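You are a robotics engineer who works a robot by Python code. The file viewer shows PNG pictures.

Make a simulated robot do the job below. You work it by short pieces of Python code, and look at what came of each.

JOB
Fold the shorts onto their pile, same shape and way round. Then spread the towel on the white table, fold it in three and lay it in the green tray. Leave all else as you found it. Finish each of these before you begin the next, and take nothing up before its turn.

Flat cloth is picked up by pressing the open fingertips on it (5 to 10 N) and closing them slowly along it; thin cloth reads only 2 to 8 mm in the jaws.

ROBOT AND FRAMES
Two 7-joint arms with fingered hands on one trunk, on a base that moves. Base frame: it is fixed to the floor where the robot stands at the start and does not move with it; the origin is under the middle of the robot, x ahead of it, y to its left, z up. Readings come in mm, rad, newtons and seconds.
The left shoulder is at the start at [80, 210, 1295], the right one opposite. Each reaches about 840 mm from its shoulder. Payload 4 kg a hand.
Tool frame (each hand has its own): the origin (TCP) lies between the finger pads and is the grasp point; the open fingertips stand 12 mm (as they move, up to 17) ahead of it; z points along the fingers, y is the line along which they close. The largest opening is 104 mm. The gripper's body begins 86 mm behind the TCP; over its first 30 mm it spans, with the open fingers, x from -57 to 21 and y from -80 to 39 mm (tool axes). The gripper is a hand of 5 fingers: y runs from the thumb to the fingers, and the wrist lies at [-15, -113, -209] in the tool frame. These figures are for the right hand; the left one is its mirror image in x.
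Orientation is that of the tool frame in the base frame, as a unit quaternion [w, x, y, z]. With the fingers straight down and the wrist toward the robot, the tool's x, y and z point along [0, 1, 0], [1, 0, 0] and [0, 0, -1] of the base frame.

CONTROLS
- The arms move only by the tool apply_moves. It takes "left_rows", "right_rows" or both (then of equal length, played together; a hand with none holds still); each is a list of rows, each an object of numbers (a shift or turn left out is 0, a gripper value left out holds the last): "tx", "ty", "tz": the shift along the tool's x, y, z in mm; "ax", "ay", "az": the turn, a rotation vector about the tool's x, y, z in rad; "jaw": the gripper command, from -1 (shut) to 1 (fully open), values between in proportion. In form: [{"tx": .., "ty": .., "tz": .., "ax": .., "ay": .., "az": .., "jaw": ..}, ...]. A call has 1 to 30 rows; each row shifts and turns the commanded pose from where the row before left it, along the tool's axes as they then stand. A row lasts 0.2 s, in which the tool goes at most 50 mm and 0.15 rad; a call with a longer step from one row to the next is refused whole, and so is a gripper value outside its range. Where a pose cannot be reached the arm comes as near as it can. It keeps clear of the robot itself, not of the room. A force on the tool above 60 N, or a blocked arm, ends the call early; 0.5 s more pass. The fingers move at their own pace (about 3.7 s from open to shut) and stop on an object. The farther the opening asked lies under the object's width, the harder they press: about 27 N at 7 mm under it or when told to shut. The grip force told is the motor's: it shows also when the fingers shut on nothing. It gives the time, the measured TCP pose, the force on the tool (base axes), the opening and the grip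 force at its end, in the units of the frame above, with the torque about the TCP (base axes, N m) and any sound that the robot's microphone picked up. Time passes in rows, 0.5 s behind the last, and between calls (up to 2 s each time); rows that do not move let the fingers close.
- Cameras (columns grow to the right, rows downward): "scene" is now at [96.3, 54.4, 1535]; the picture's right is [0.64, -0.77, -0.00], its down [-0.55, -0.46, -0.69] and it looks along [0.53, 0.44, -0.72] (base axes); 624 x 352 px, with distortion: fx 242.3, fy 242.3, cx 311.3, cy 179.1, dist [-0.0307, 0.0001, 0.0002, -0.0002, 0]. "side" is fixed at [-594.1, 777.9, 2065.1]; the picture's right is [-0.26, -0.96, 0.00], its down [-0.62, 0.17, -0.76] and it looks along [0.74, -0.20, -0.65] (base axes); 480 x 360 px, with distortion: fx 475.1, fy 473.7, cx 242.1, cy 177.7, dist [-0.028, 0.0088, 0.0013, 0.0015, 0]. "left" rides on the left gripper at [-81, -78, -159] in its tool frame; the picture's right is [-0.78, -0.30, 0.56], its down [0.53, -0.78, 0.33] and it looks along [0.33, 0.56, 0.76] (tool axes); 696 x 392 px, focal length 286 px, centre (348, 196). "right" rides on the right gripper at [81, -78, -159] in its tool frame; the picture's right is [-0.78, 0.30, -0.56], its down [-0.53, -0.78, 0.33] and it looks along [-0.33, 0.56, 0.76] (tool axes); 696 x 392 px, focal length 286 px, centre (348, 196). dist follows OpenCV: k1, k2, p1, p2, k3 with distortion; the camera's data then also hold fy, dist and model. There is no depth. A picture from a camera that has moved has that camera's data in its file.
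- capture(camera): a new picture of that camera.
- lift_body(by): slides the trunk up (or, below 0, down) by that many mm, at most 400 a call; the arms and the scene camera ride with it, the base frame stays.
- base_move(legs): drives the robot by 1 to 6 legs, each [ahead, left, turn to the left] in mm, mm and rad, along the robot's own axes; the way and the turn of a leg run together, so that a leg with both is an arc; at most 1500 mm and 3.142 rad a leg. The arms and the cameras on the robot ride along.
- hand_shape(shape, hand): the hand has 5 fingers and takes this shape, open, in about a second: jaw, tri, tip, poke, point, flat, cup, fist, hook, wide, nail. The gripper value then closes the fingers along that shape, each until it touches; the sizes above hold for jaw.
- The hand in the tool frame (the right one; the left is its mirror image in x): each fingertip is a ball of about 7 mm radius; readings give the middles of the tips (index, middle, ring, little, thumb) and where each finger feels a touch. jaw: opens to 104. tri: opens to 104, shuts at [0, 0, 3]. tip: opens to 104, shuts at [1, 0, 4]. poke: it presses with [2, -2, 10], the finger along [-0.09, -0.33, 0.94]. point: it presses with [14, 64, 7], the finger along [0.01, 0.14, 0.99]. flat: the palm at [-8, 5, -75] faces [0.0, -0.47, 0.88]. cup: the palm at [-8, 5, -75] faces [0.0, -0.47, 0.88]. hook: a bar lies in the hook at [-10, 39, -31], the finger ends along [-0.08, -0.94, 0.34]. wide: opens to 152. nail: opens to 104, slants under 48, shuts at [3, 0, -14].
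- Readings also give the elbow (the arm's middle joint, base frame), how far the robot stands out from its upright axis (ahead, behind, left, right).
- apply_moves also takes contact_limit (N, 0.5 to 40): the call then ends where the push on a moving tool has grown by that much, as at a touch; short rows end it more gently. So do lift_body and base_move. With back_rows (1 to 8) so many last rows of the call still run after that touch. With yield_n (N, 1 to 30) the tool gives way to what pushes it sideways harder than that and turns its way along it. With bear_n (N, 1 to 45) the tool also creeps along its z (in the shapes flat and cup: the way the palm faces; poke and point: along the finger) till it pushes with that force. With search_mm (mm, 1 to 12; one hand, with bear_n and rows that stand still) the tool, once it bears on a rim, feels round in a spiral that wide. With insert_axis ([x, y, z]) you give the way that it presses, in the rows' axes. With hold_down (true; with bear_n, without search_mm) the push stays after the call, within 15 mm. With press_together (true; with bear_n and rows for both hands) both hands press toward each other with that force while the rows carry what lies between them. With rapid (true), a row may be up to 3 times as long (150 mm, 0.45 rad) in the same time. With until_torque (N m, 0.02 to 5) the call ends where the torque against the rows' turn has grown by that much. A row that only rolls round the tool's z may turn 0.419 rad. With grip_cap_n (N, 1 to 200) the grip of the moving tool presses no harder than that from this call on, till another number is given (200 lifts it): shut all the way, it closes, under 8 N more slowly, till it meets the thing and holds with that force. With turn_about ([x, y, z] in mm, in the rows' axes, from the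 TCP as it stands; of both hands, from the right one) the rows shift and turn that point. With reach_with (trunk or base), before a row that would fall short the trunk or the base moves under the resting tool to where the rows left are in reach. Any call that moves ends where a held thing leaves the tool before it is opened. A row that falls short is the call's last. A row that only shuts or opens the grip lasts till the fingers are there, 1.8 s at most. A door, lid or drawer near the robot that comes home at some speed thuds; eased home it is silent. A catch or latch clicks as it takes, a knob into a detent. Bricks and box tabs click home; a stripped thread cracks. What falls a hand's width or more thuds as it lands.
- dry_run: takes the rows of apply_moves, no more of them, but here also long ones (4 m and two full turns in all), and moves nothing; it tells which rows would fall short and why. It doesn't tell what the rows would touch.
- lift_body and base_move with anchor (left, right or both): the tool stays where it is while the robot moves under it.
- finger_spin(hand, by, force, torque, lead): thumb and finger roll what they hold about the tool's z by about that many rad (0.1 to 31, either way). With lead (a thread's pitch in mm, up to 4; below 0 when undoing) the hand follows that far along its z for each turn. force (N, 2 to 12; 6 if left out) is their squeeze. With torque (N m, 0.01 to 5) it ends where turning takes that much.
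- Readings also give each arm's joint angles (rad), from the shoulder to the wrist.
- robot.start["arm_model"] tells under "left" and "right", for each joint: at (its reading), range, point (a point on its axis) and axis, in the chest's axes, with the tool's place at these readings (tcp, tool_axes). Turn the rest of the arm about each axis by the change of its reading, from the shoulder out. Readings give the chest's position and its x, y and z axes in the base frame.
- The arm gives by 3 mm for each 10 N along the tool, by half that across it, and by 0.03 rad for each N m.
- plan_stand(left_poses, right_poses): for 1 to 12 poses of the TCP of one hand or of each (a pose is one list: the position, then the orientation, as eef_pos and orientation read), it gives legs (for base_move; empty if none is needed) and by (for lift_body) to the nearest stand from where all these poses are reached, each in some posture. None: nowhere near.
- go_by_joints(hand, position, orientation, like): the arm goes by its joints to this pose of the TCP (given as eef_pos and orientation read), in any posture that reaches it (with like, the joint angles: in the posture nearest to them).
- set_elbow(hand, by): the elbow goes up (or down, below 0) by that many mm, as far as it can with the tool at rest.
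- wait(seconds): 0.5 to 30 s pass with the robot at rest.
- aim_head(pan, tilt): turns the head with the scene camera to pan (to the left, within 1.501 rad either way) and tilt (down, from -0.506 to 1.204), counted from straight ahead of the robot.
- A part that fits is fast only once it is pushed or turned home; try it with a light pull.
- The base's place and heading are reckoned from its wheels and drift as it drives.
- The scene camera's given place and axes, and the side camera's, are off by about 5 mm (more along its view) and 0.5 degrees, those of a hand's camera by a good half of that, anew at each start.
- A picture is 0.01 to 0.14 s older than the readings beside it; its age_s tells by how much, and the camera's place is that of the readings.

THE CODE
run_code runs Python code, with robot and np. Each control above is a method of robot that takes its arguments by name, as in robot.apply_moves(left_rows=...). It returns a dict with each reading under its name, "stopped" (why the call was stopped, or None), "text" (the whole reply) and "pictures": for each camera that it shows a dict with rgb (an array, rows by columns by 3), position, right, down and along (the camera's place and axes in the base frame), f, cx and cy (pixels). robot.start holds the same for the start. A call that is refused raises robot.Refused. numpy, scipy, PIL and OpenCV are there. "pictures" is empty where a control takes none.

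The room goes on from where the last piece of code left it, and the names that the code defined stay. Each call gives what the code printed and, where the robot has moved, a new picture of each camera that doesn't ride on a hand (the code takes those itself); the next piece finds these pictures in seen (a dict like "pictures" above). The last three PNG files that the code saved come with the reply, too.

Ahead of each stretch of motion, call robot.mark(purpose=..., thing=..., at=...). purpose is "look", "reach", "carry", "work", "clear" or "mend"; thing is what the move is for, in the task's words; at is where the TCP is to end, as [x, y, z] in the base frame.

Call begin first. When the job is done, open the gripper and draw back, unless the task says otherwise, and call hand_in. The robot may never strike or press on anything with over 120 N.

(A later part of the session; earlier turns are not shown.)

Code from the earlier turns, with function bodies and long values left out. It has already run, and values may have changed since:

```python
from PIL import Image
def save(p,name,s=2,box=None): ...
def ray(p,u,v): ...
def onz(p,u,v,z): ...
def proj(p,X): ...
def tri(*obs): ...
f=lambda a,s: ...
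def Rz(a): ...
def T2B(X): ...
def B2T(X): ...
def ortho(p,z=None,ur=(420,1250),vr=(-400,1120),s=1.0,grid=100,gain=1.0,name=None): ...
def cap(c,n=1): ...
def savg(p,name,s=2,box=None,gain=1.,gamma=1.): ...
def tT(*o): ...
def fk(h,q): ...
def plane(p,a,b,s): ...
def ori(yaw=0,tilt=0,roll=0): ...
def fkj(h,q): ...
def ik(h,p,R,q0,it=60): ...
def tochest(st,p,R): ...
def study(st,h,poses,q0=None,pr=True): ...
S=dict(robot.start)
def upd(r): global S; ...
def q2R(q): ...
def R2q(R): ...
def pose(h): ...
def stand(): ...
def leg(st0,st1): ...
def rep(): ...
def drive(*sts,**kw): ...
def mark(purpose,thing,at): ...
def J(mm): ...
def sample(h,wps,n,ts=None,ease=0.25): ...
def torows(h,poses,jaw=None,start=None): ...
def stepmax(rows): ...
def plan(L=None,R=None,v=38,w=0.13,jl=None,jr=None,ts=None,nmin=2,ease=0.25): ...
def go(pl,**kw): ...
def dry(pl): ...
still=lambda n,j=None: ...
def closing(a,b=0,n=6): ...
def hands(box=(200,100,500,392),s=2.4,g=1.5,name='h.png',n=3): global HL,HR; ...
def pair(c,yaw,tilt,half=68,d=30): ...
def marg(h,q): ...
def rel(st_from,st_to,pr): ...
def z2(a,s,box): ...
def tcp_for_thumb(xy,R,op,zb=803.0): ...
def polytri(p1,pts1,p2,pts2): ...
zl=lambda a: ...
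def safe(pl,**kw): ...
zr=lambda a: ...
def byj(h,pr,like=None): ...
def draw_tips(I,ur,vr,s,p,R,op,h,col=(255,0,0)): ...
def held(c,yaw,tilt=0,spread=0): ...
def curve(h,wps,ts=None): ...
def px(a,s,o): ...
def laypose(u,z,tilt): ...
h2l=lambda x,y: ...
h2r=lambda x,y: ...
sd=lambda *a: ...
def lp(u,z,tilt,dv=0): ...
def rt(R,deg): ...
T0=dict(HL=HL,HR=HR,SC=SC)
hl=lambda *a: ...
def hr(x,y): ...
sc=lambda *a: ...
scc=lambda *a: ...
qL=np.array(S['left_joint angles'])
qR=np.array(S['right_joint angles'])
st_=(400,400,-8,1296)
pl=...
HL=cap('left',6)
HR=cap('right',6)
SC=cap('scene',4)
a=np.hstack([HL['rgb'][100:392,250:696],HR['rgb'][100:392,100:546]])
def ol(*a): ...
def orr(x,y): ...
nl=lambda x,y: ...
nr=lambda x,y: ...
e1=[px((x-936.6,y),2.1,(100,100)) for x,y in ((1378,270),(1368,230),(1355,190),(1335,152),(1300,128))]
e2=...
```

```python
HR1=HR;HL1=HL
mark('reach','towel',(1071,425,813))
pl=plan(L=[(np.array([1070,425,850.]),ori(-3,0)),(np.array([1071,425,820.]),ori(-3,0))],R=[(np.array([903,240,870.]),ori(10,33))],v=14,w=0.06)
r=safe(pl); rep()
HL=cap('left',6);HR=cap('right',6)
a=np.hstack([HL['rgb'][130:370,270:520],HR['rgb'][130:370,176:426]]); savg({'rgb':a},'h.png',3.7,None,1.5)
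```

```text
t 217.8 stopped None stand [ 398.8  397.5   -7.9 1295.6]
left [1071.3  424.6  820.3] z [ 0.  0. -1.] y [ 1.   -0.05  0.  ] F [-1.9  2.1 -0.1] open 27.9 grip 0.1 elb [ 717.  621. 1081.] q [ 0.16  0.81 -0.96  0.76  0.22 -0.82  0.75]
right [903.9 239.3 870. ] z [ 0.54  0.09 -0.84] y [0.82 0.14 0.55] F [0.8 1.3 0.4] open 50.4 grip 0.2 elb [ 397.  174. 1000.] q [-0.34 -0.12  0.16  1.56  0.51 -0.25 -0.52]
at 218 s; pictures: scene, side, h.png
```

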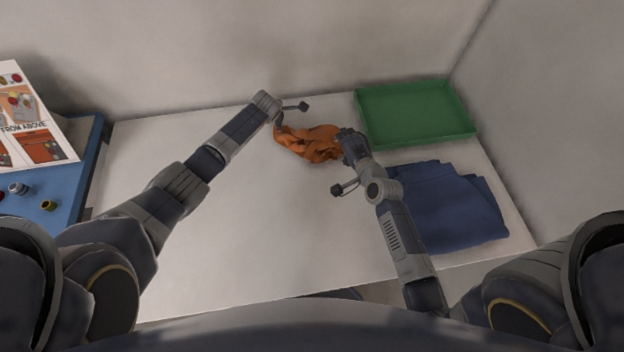

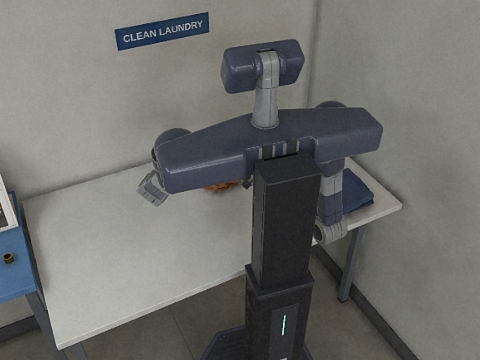

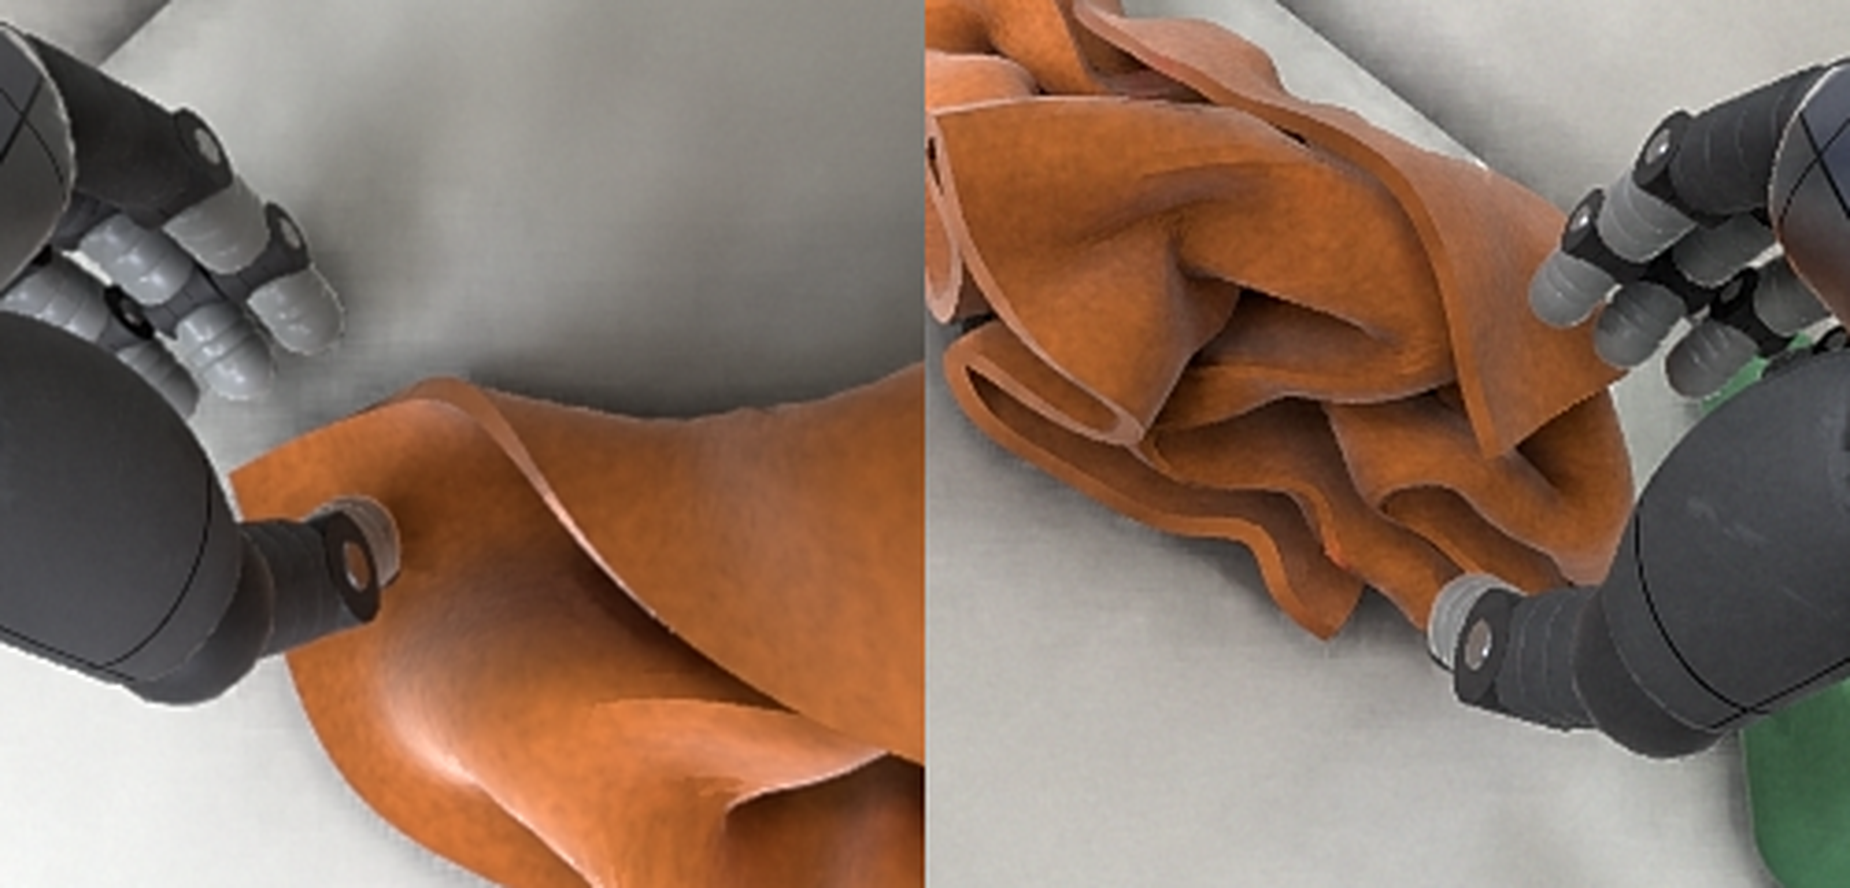

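```python
n1=lambda x,y:(HR1,*px((x,y),7,(240,140))); n2=lambda x,y:(HR,*px((x-925,y),3.7,(176,130)))
print('B',tT(n1(518,720),n2(1485,461)))
print('low',tT(n1(273,980),n2(1327,640)))
print('under',tT(n1(288,620),n2(1322,402)),tT(n1(365,783),n2(1375,502)))
print('B2',tT(n1(780,577),n2(1635,372)))
l1=lambda x,y:(HL1,*px((x,y),2.1,(250,100))); l2=lambda x,y:(HL,*px((x,y),3.7,(270,130)))
print('A',tT(l1(253,328),l2(230,474)),'k1',tT(l1(360,292),l2(452,378)))
for h in ('left','right'):
    p,R=pose(h); print([(p+R@np.array(t)).round() for t in S[h+'_fingertips']])
```

```text
B (array([919., 241., 850.]), [0.3, 0.3])
low (array([903., 244., 804.]), [0.1, 0.1])
under (array([941., 271., 824.]), [0.5, 0.5]) (array([931., 249., 818.]), [0.7, 0.7])
B2 (array([958., 219., 869.]), [0.8, 0.8])
A (array([1077.,  443.,  815.]), [0.1, 0.1]) k1 (array([1065.,  393.,  821.]), [0.1, 0.1])
[array([1091.,  417.,  816.]), array([1093.,  434.,  816.]), array([1095.,  450.,  820.]), array([1097.,  466.,  833.]), array([1050.,  426.,  818.])]
[array([931., 250., 884.]), array([935., 233., 885.]), array([936., 217., 887.]), array([934., 202., 899.]), array([878., 236., 850.])]
at 218 s; pictures: none, as the robot has not moved
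```

```python
pl=plan(L=[(np.array([1070.5,425,816.]),ori(-3,0)),(np.array([1070.5,425,813.]),ori(-3,0))],R=[(np.array([924,243,865.]),ori(10,33)),(np.array([934,245,856.]),ori(10,33))],v=9,w=0.06)
pl['left_rows']+=closing(28,0,5); pl['right_rows']+=closing(50,0,5)
r=go(pl); rep()
HL=cap('left',4);HR=cap('right',4)
a=np.hstack([HL['rgb'][130:370,270:520],HR['rgb'][130:370,176:426]]); savg({'rgb':a},'h.png',3.7,None,1.5)
```

```text
t 221.6 stopped None stand [ 398.8  397.5   -7.9 1295.6]
left [1070.9  424.9  813.3] z [ 0. -0. -1.] y [ 1.   -0.05  0.  ] F [-1.1 -1.1  1.4] open 7.9 grip 26.5 elb [ 716.  619. 1080.] q [ 0.15  0.81 -0.96  0.73  0.22 -0.8   0.75]
right [933.8 245.1 856.7] z [ 0.54  0.09 -0.84] y [0.82 0.14 0.55] F [-0.4  1.9  1.3] open 11.1 grip 27.4 elb [428. 181. 996.] q [-0.34 -0.01  0.16  1.43  0.56 -0.22 -0.59]
at 222 s; pictures: scene, side, h.png
```

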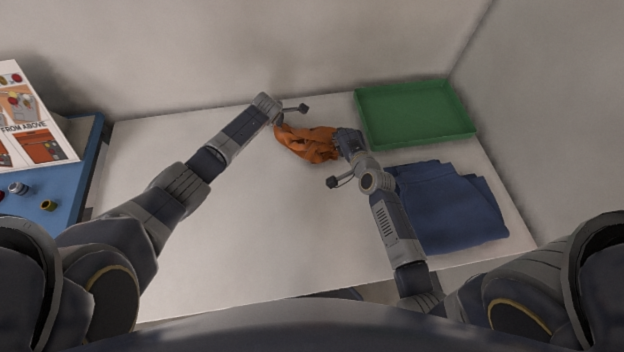

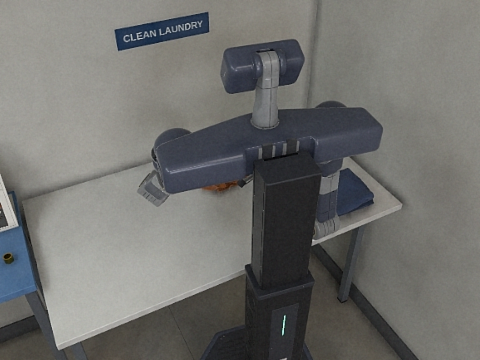

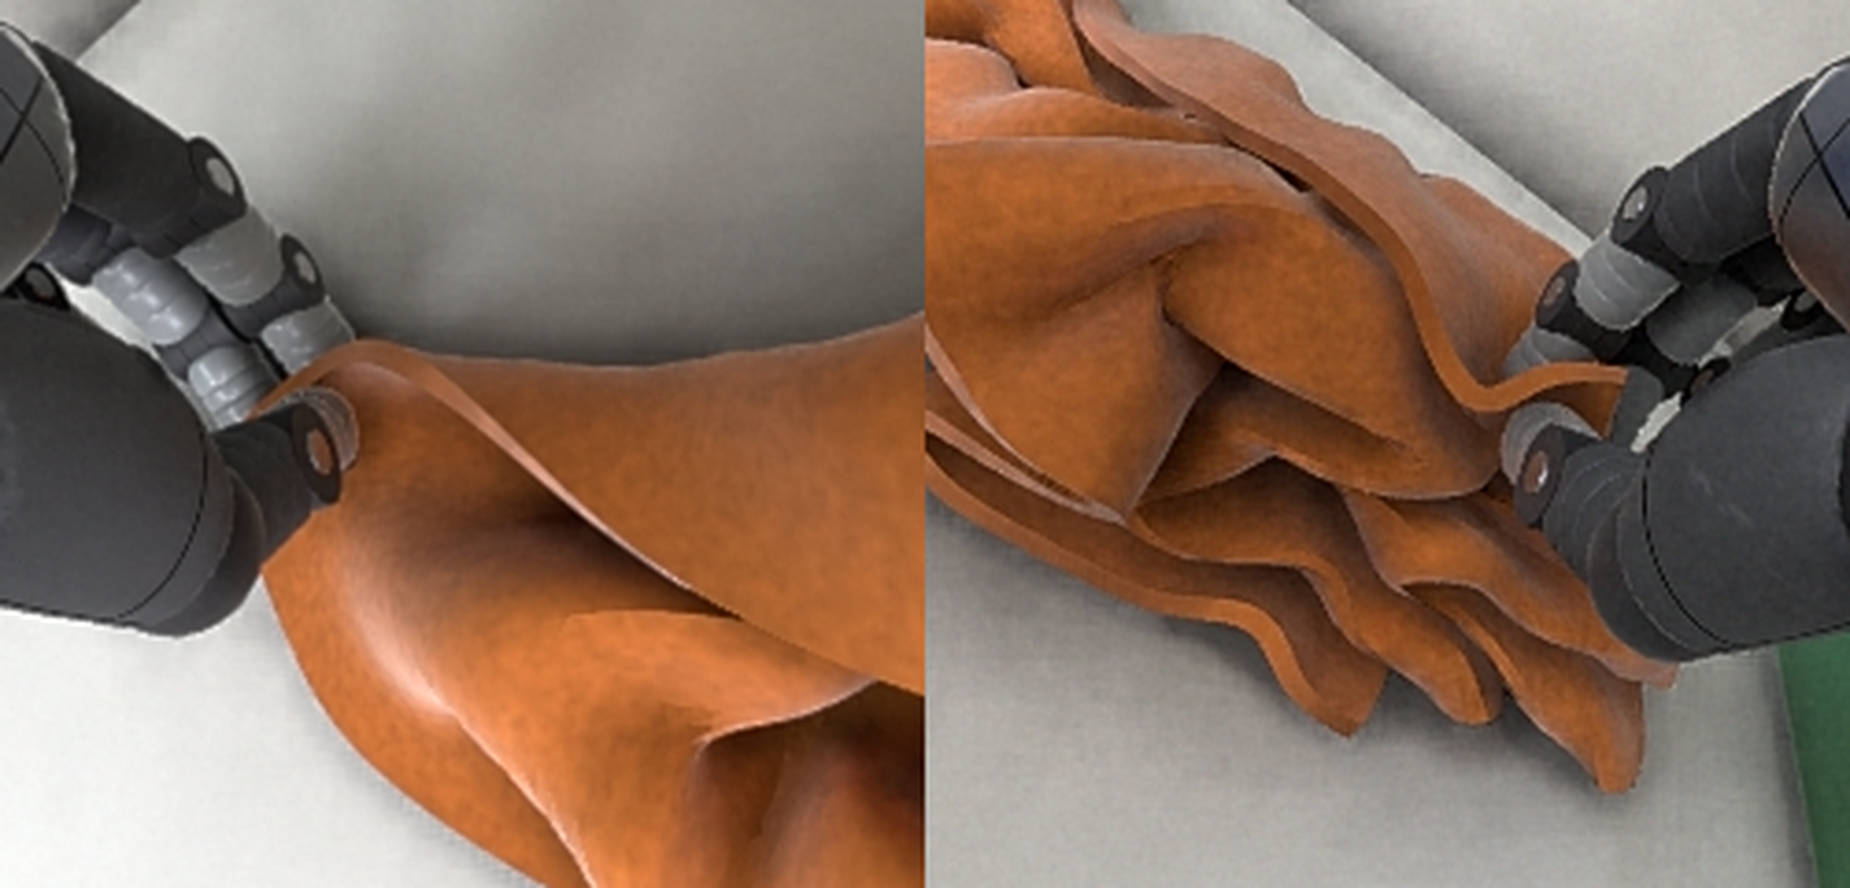

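```python
mark('work','towel',(1030,440,1300))
L=[(np.array([1066,445,900.]),ori(-3,5)),(np.array([1045,510,1080.]),ori(-3,20,-3)),(np.array([1030,560,1290.]),ori(-3,38,-5))]
R=[(np.array([952,250,935.]),ori(8,33,5)),(np.array([1000,275,1090.]),ori(5,35,14)),(np.array([1030,318,1290.]),ori(2,38,22))]
print([np.linalg.norm(a[0]-b[0]).round() for a,b in zip(L,R)])
pl=plan(L=L,R=R,v=32,w=0.08,ts=[.2,.57,1])
print(len(pl['left_rows']))
r=safe(pl); rep()
hands(box=(0,0,696,392),s=1.3,g=1.2)
SC=cap('scene',3); SD=cap('side',3)
savg(SC,'sc.png',2.4,None,1.3)
```

```text
[np.float64(229.0), np.float64(239.0), np.float64(242.0)]
20
t 226.9 stopped None stand [ 398.8  397.5   -7.9 1295.9]
left [1029.1  561.9 1288.8] z [ 0.61 -0.12 -0.78] y [ 0.79 -0.03  0.62] F [-0.5  0.1 -3. ] open 4.2 grip 27.0 elb [ 713.  751. 1139.] q [ 0.72  1.07 -0.68  1.91  0.43 -1.35  0.51]
right [1030.7  318.6 1289.3] z [ 0.55  0.4  -0.73] y [0.79 0.03 0.61] F [ 1.3  0.1 -0.2] open 1.6 grip 26.6 elb [ 680.  240. 1108.] q [-0.36  0.96  0.18  1.63  0.19 -1.27  0.06]
at 228 s; pictures: scene, side, h.png, sc.png
```

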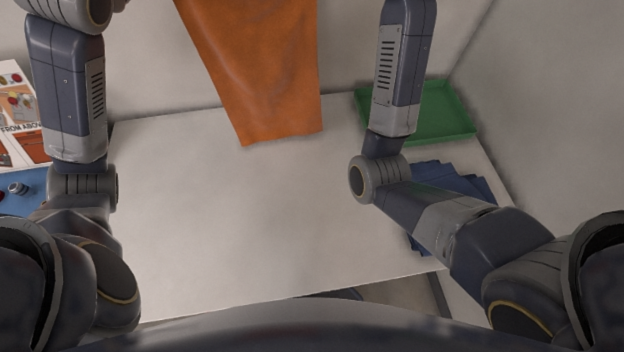

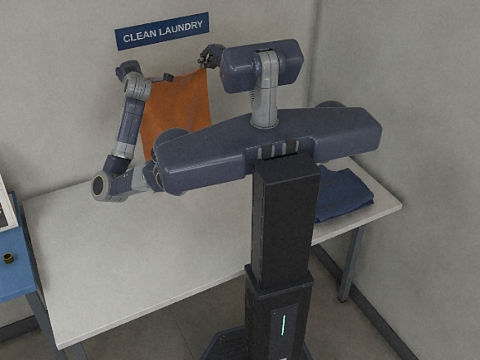

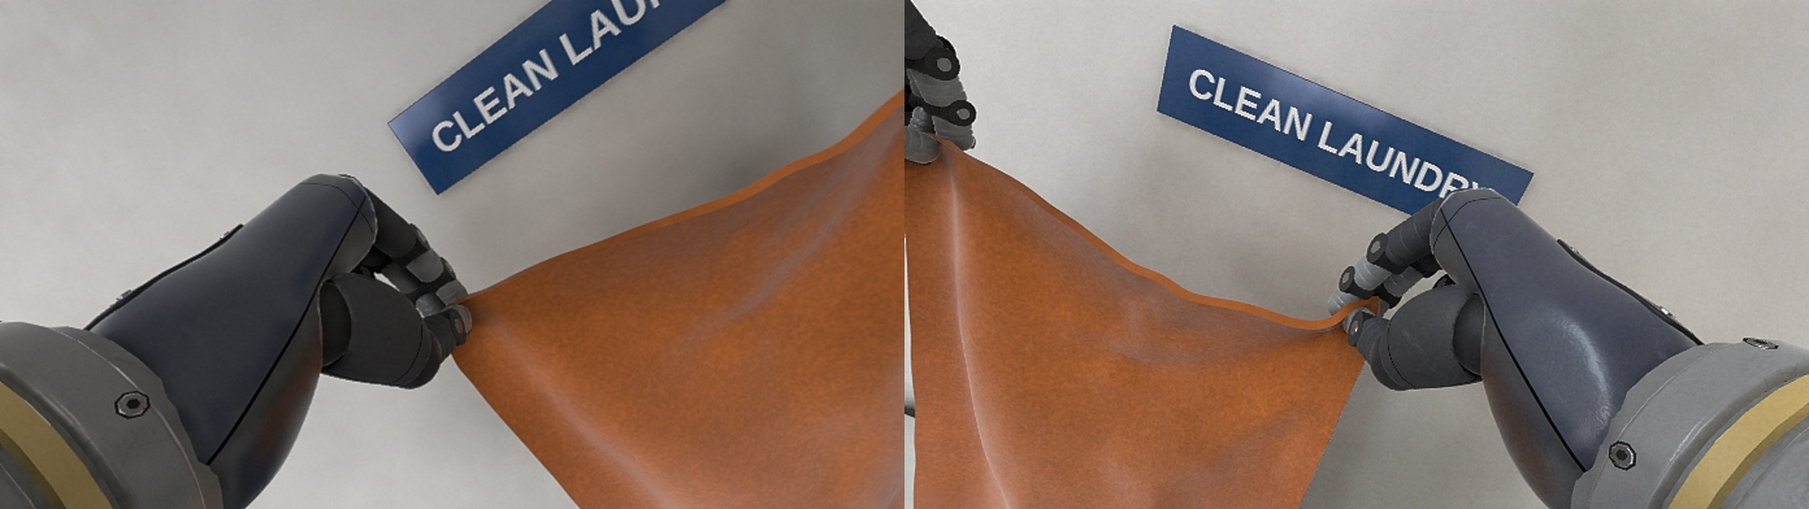

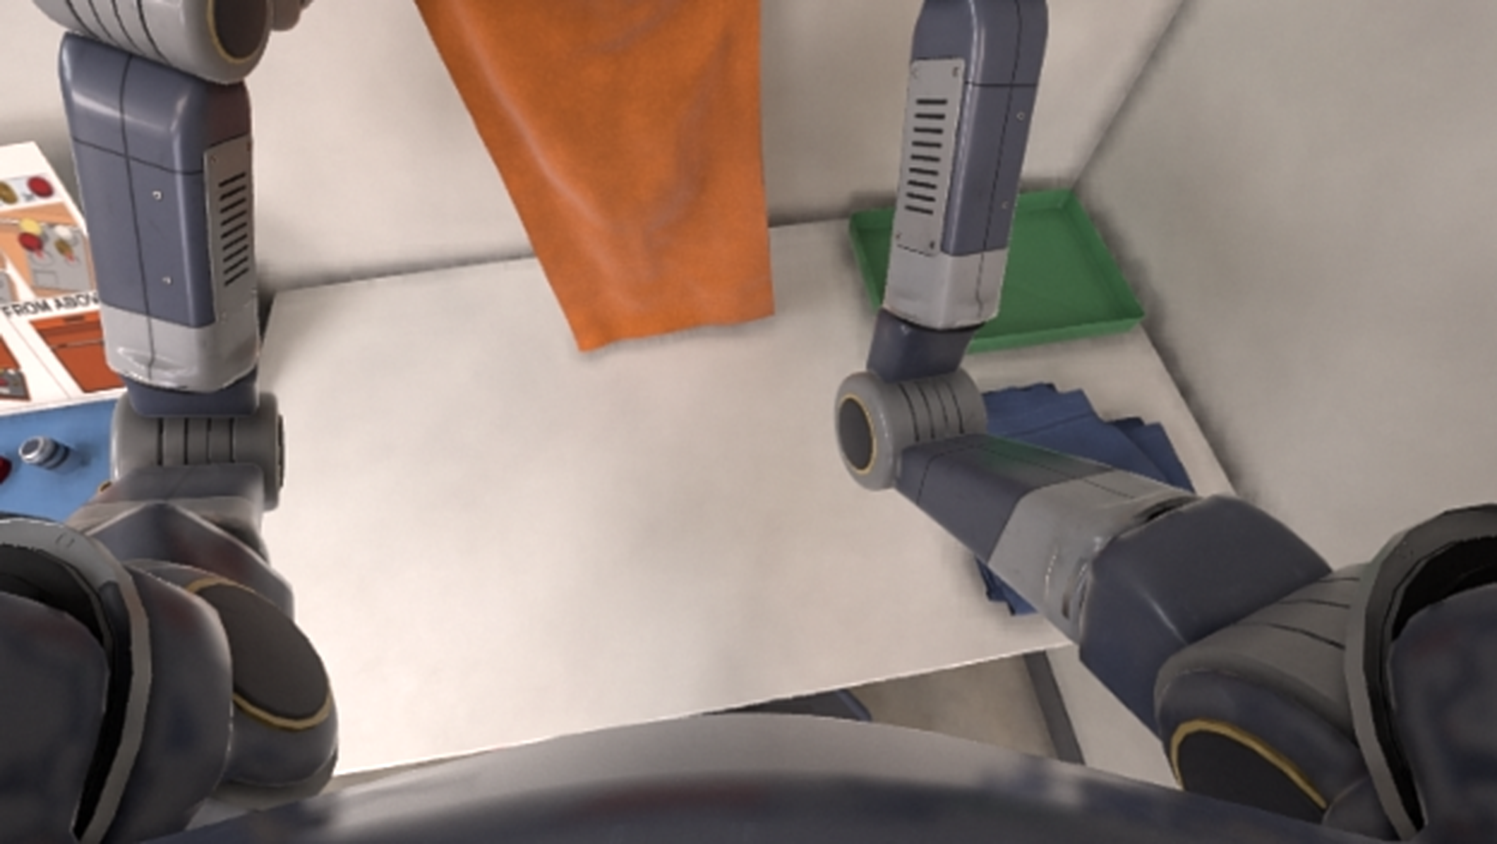

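```python
def corr(p):
    q=dict(p); q['position']=np.array(p['position'])+T2B(np.array([-7.,-4,0])); return q
SCc=corr(SC)
s2=lambda x,y:(SCc,*px((x,y),2.4,(0,0)))
for z in (802,830):
    a,b=B2T(onz(*s2(583,351),z)),B2T(onz(*s2(773,315),z)); print(z,a.round(),b.round(),np.linalg.norm(a-b).round())
savg(SC,'sc.png',9,(215,90,345,165),1.5)
e1=[px((x,y),1.3,(0,0)) for x,y in ((480,293),(520,270),(560,252),(640,228),(700,205),(760,185),(830,150),(900,95))]
e2=[px((x-905,y),1.3,(0,0)) for x,y in ((940,140),(965,152),(1020,183),(1080,228),(1130,262),(1190,293),(1250,308),(1310,322),(1345,312))]
for X,e in polytri(HL,e1,HR,e2): print(X,e)
```

```text
802 [1010.  561.  802.] [1038.  273.  802.] 289.0
830 [990. 554. 830.] [1016.  277.  830.] 278.0
[1028.  542. 1297.] 0.0
[1018.  518. 1301.] 0.0
[1016.  499. 1300.] 0.0
[1016.  466. 1291.] 0.0
[1011.  444. 1289.] 0.0
[1080.  384. 1244.] 0.0
[1013.  394. 1281.] 0.0
[ 976.  402. 1308.] 0.0
at 228 s; pictures: sc.png
```

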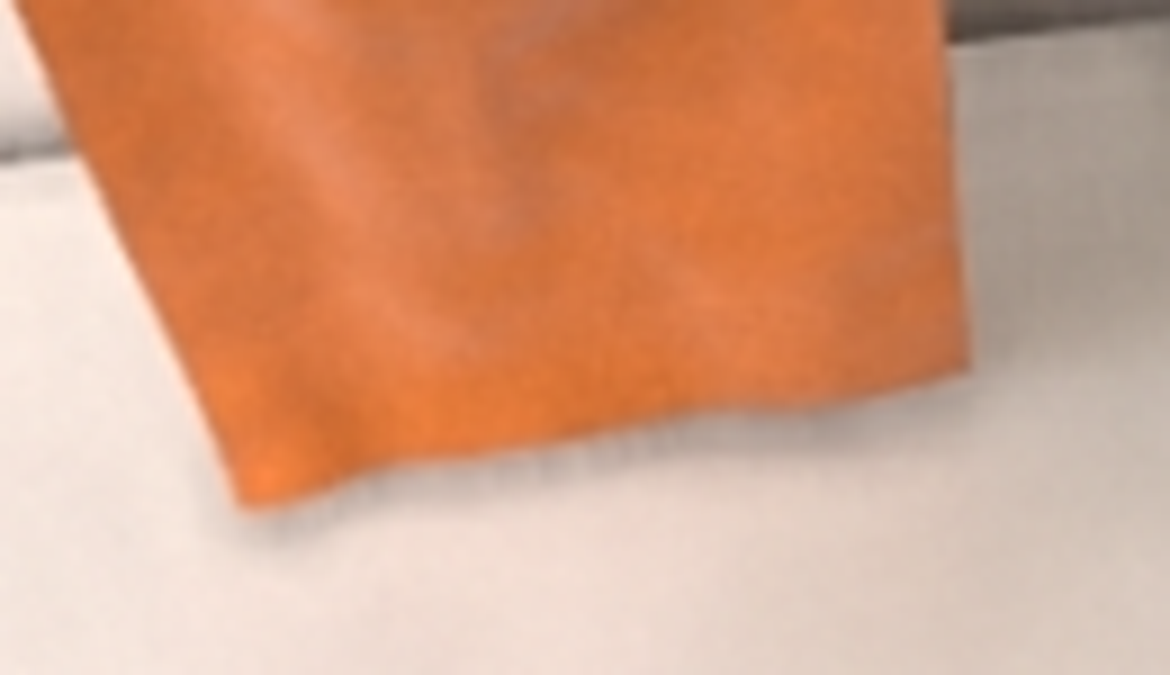

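```python
VT=440; YT=1.5
def tw(u,z,tilt,half=128,v=None,rl=-4,rr=20):
    v=VT+(u-800)*0.026 if v is None else v
    M=Rz(np.radians(YT)); c=np.array([u,v,z],float)
    return (c+M@[0,half,0],ori(YT,tilt,rl)),(c-M@[0,half,0],ori(YT,tilt,rr))
W=[tw(1045,1318,39,124),tw(1110,1325,42,128)]
pl=plan(L=[w[0] for w in W],R=[w[1] for w in W],v=14,w=0.06)
r=safe(pl); rep()
hands(box=(0,0,696,392),s=1.3,g=1.2)
SC=cap('scene',3); SD=cap('side',3)
savg(SC,'sc.png',4,(150,0,400,170),1.4)
```

```text
t 231.3 stopped None stand [ 398.8  397.5   -7.9 1295.6]
left [1107.1  575.8 1325.2] z [ 0.66 -0.06 -0.75] y [0.75 0.01 0.66] F [-3.8  0.6 -1.6] open 4.0 grip 26.7 elb [ 746.  739. 1176.] q [ 0.62  1.22 -0.67  1.61  0.35 -1.2   0.52]
right [1114.2  320.6 1324.8] z [ 0.62  0.36 -0.7 ] y [0.74 0.02 0.67] F [ 0.1  1.9 -0.8] open 1.6 grip 26.7 elb [ 713.  238. 1157.] q [-0.33  1.16  0.15  1.26  0.17 -1.03  0.  ]
at 232 s; pictures: scene, side, h.png, sc.png
```

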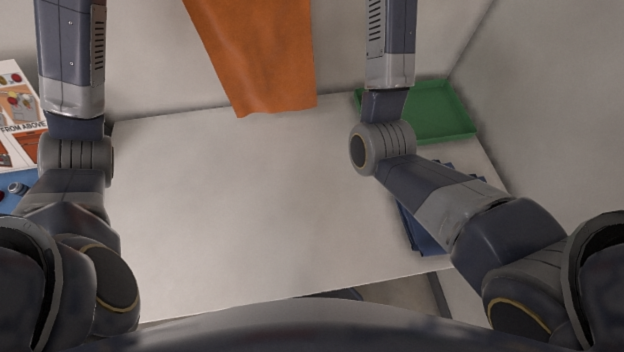

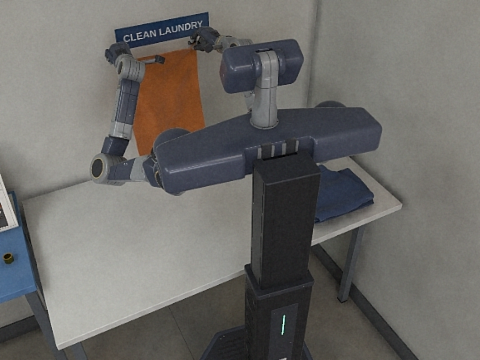

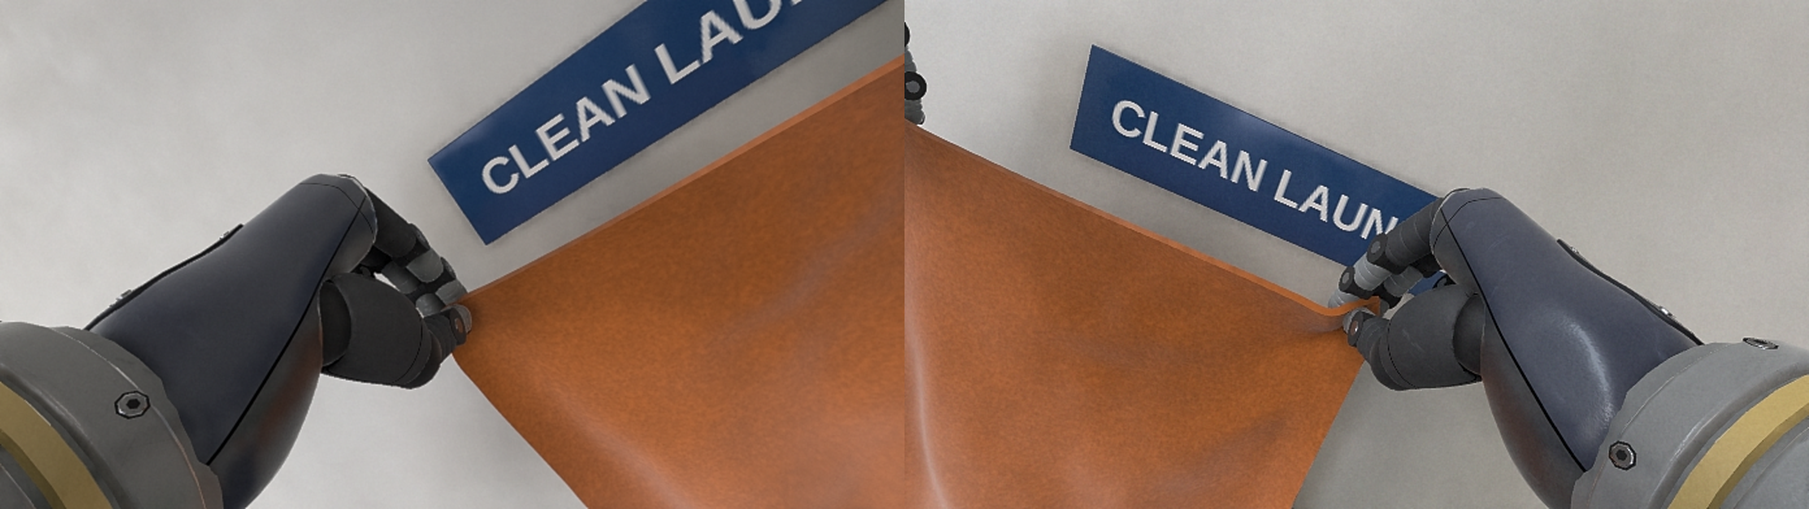

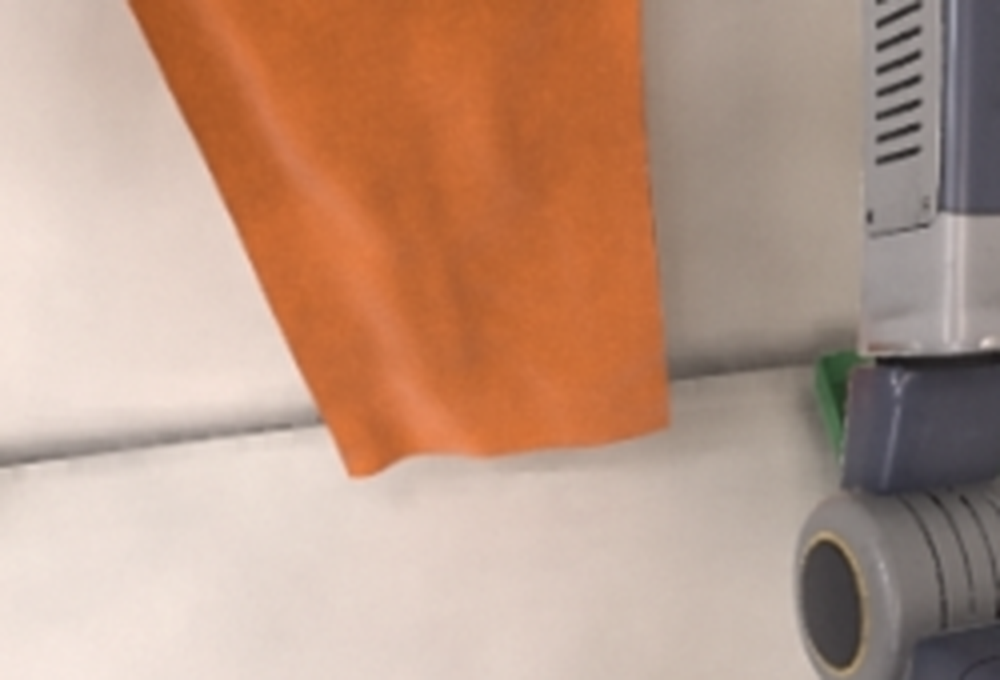

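```python
SCc=corr(SC)
for q in ((352,477),(485,457),(668,428)):
    o,d=ray(SCc,*px(q,4,(150,0))); o=B2T(o); d=B2T(d); X=o+d*(1112-o[0])/d[0]; print(X.round())
W=[tw(1108,1292,42,127),tw(1075,1262,42,126),tw(1000,1195,40,126),tw(900,1105,37,126)]
pl=plan(L=[w[0] for w in W],R=[w[1] for w in W],v=22,w=0.06)
r=safe(pl); rep()
SC=cap('scene',3)
savg(SC,'sc.png',4,(150,0,400,200),1.4)
```

```text
[1112.  571.  829.]
[1112.  449.  837.]
[1112.  282.  850.]
t 239.3 stopped None stand [ 398.8  397.5   -7.9 1295.5]
left [ 897.4  567.6 1104. ] z [ 0.6  -0.05 -0.8 ] y [0.8  0.02 0.6 ] F [-2.2 -0.6 -0.8] open 4.0 grip 26.9 elb [ 457.  539. 1005.] q [ 1.24 -0.22 -1.05  2.35  0.04 -0.95 -0.18]
right [ 903.4  315.5 1105.1] z [ 0.56  0.36 -0.75] y [0.8  0.02 0.6 ] F [ 0.3  0.4 -0.9] open 1.6 grip 26.9 elb [471. 192. 996.] q [-0.45  0.14  0.16  2.07  0.19 -0.89  0.1 ]
at 239 s; pictures: scene, side, sc.png
```

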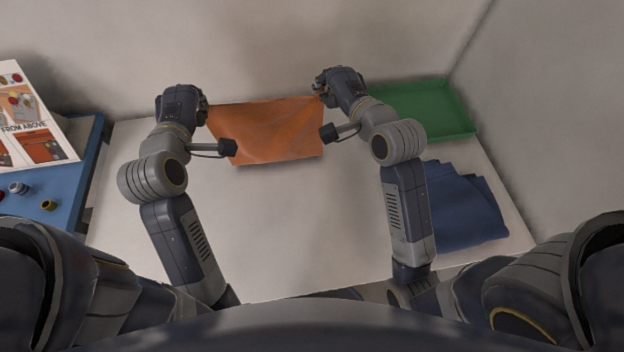

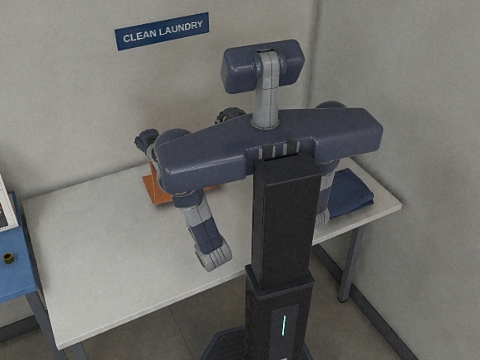

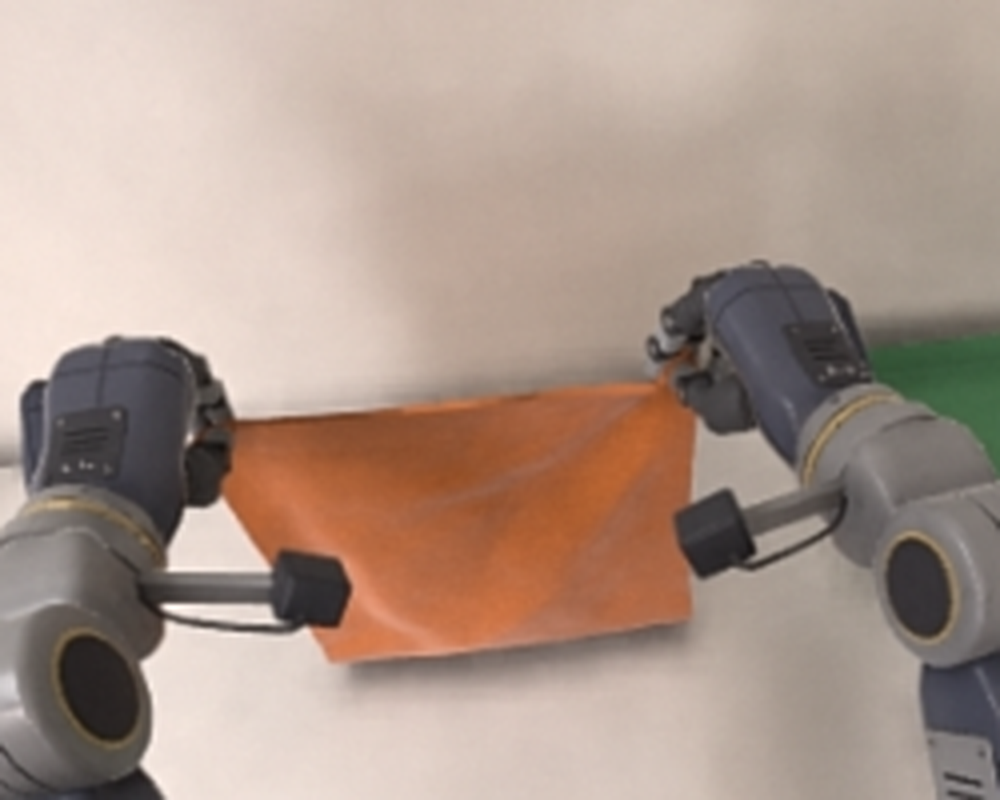

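```python
r=drive((165,425,1.0),anchor='both'); rep()
def tw(u,z,tilt,half=126,v=425,rl=-4,rr=20,yaw=0.5):
    M=Rz(np.radians(yaw)); c=np.array([u,v,z],float)
    return (c+M@[0,half,0],ori(yaw,tilt,rl)),(c-M@[0,half,0],ori(yaw,tilt,rr))
W=[tw(790,1000,34,v=435),tw(680,895,30,v=428),tw(622,850,27,v=425,rr=14)]
pl=plan(L=[w[0] for w in W],R=[w[1] for w in W],v=24,w=0.06)
r=safe(pl); rep()
SC=cap('scene',3); SD=cap('side',3)
savg(SC,'sc.png',4,(190,30,440,230),1.4)
hands(box=(0,0,696,392),s=1.3,g=1.2)
```

```text
t 245.3 stopped None stand [1.7030e+02 4.2690e+02 1.0000e+00 1.2949e+03]
left [ 902.8  562.6 1103.7] z [ 0.61 -0.05 -0.79] y [0.8  0.02 0.61] F [-2.2 -0.8 -3.1] open 4.0 grip 27.2 elb [ 448.  745. 1098.] q [ 0.4   0.89 -0.94  1.33 -0.04 -0.77  0.8 ]
right [ 906.4  310.4 1104.4] z [ 0.56  0.36 -0.75] y [0.8  0.01 0.6 ] F [ 0.9  3.  -0.3] open 1.6 grip 26.8 elb [ 432.  254. 1056.] q [-0.15  0.72  0.26  1.28  0.43 -0.76 -0.29]
t 250.4 stopped None stand [1.7040e+02 4.2690e+02 1.0000e+00 1.2947e+03]
left [620.8 550.7 850.2] z [ 0.45 -0.07 -0.89] y [0.89 0.01 0.45] F [-0.6 -2.1 -1.9] open 3.9 grip 27.0 elb [ 127.  569. 1028.] q [ 0.59 -0.42 -0.58  1.71  0.03 -0.25 -0.22]
right [623.1 299.6 849.6] z [ 0.44  0.24 -0.87] y [0.89 0.01 0.45] F [ 0.1 -0.   0.2] open 1.3 grip 27.0 elb [ 135.  203. 1019.] q [-0.13 -0.34  0.04  1.7   0.48 -0.25 -0.26]
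at 251 s; pictures: scene, side, sc.png, h.png
```

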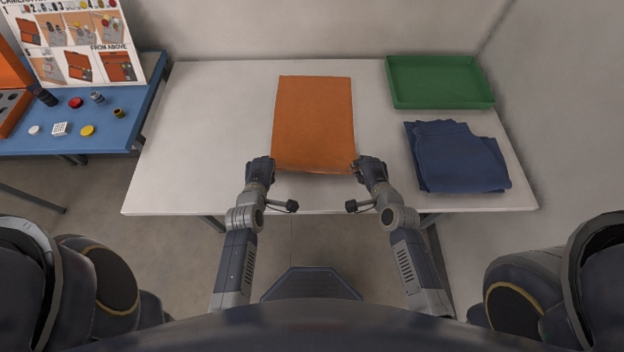

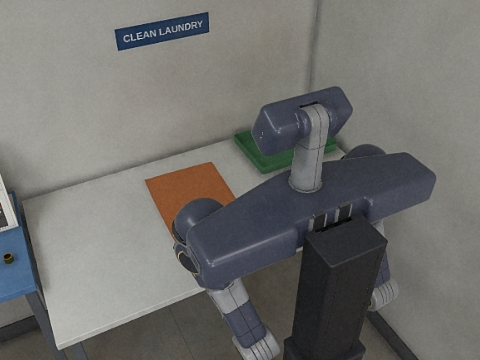

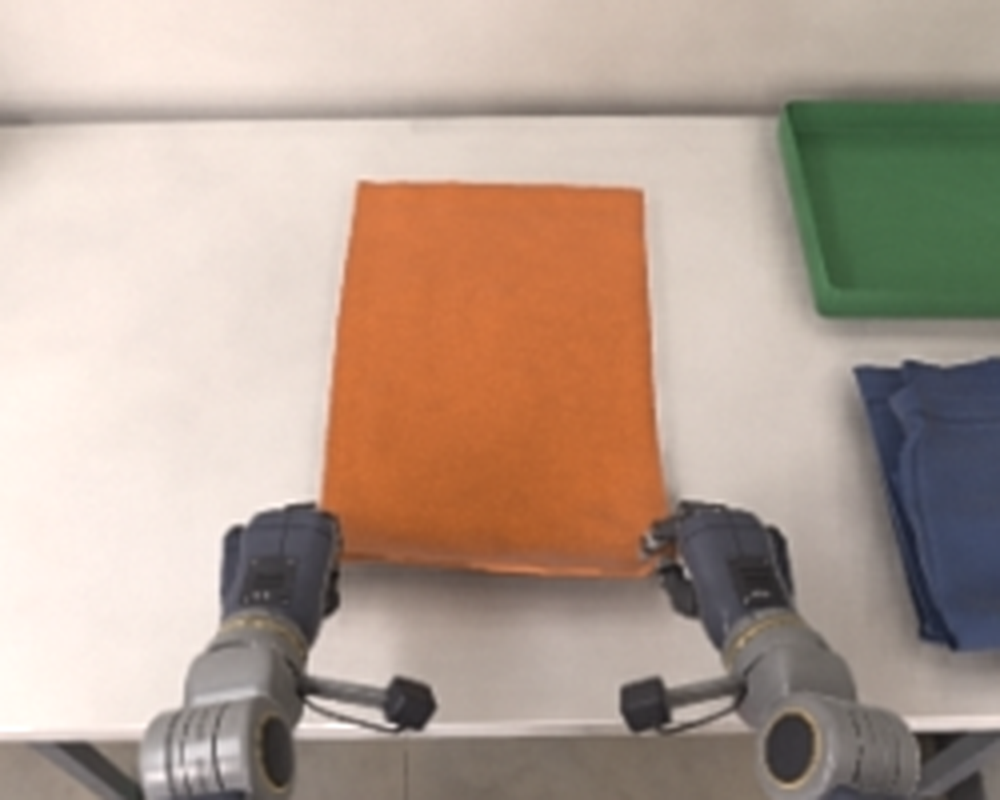

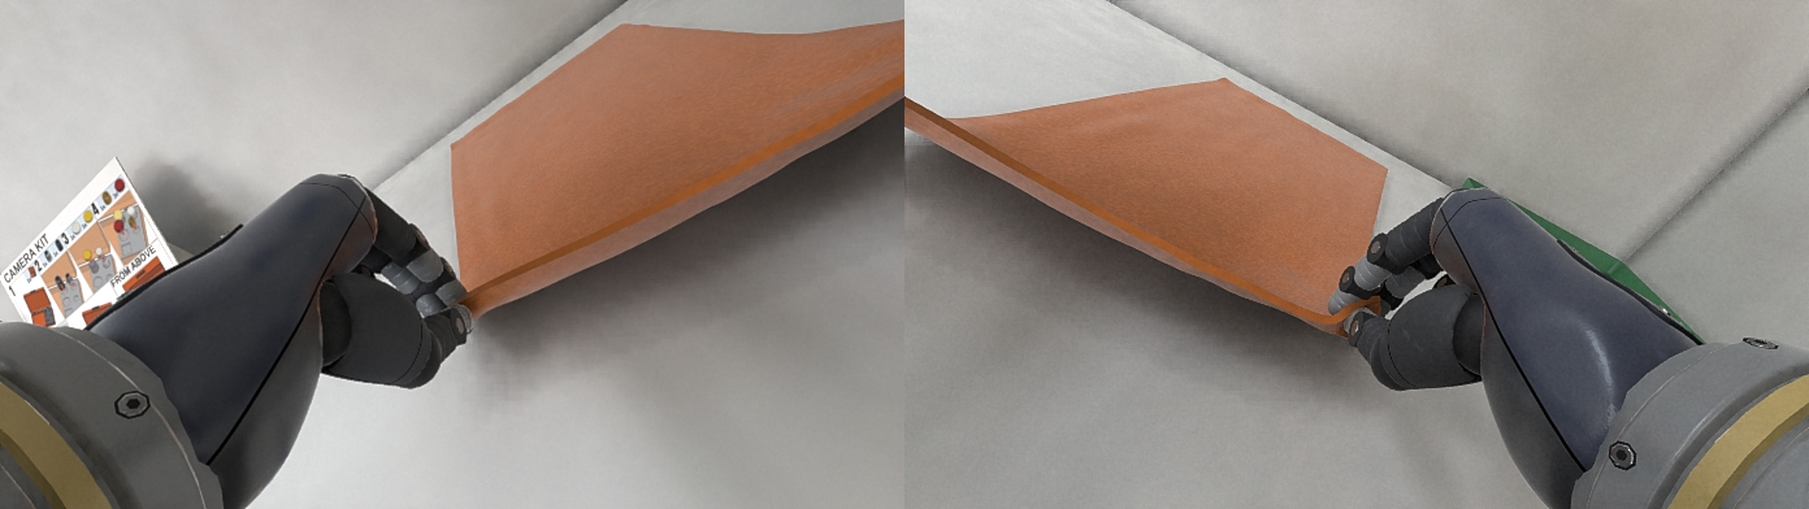

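```python
a=tw(590,817,24,v=424,rr=8,rl=-2)
r=safe(plan(L=[a[0]],R=[a[1]],v=12,w=0.05)); rep()
mark('clear','towel',(560,424,880))
rows=[dict(ty=4.,jaw=J(x)) for x in (14,24,34)]+[dict(tx=0.)]*2
r=upd(robot.apply_moves(left_rows=rows,right_rows=rows))
pL,RL=pose('left');pR,RR=pose('right')
L=[(pL+[-24,0,5],RL),(pL+[-36,0,25],ori(0.5,18)),(pL+[-30,0,65],ori(0.5,8))]
R=[(pR+[-24,0,5],RR),(pR+[-36,0,25],ori(0.5,18,4)),(pR+[-30,0,65],ori(0.5,8))]
r=safe(plan(L=L,R=R,v=14,w=0.07)); rep()
SC=cap('scene',3); SD=cap('side',3); SCc=corr(SC)
hands(box=(0,0,696,392),s=1.3,g=1.2)
ur=(480,1140);vr=(220,630);s=1.4
A=ortho(SCc,803,ur,vr,s,50,1.4);B=ortho(HL,803,ur,vr,s,50,1.4);C=ortho(HR,803,ur,vr,s,50,1.4)
Image.fromarray(np.hstack([np.array(A),np.array(B),np.array(C)])).save('o.png')
```

```text
t 254.8 stopped None stand [1.7040e+02 4.2690e+02 1.0000e+00 1.2951e+03]
left [588.7 550.7 817. ] z [ 0.41 -0.03 -0.91] y [0.91 0.01 0.41] F [-0.3 -2.9 -0.9] open 3.8 grip 27.0 elb [ 108.  563. 1040.] q [ 0.56 -0.5  -0.53  1.67 -0.09 -0.18 -0.15]
right [591.3 298.2 817.4] z [ 0.41  0.14 -0.9 ] y [0.91 0.01 0.41] F [ 0.7  2.2 -0.5] open 1.3 grip 26.8 elb [ 112.  233. 1030.] q [ 0.14 -0.43 -0.19  1.68  0.23 -0.19 -0.19]
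t 260.0 stopped None stand [1.704e+02 4.269e+02 1.000e+00 1.295e+03]
left [569.5 550.5 886.5] z [ 0.14  0.   -0.99] y [0.99 0.01 0.14] F [-0.3  0.7 -2.6] open 33.3 grip 0.3 elb [ 132.  580. 1024.] q [ 0.56 -0.39 -0.72  2.   -0.33 -0.91  0.1 ]
right [572.4 297.5 887.5] z [ 0.14  0.   -0.99] y [0.99 0.01 0.14] F [-0.2 -0.2  0.2] open 33.5 grip 0.2 elb [ 134.  278. 1025.] q [ 0.56 -0.4  -0.65  2.02 -0.26 -0.9   0.02]
at 260 s; pictures: scene, side, h.png, o.png
```

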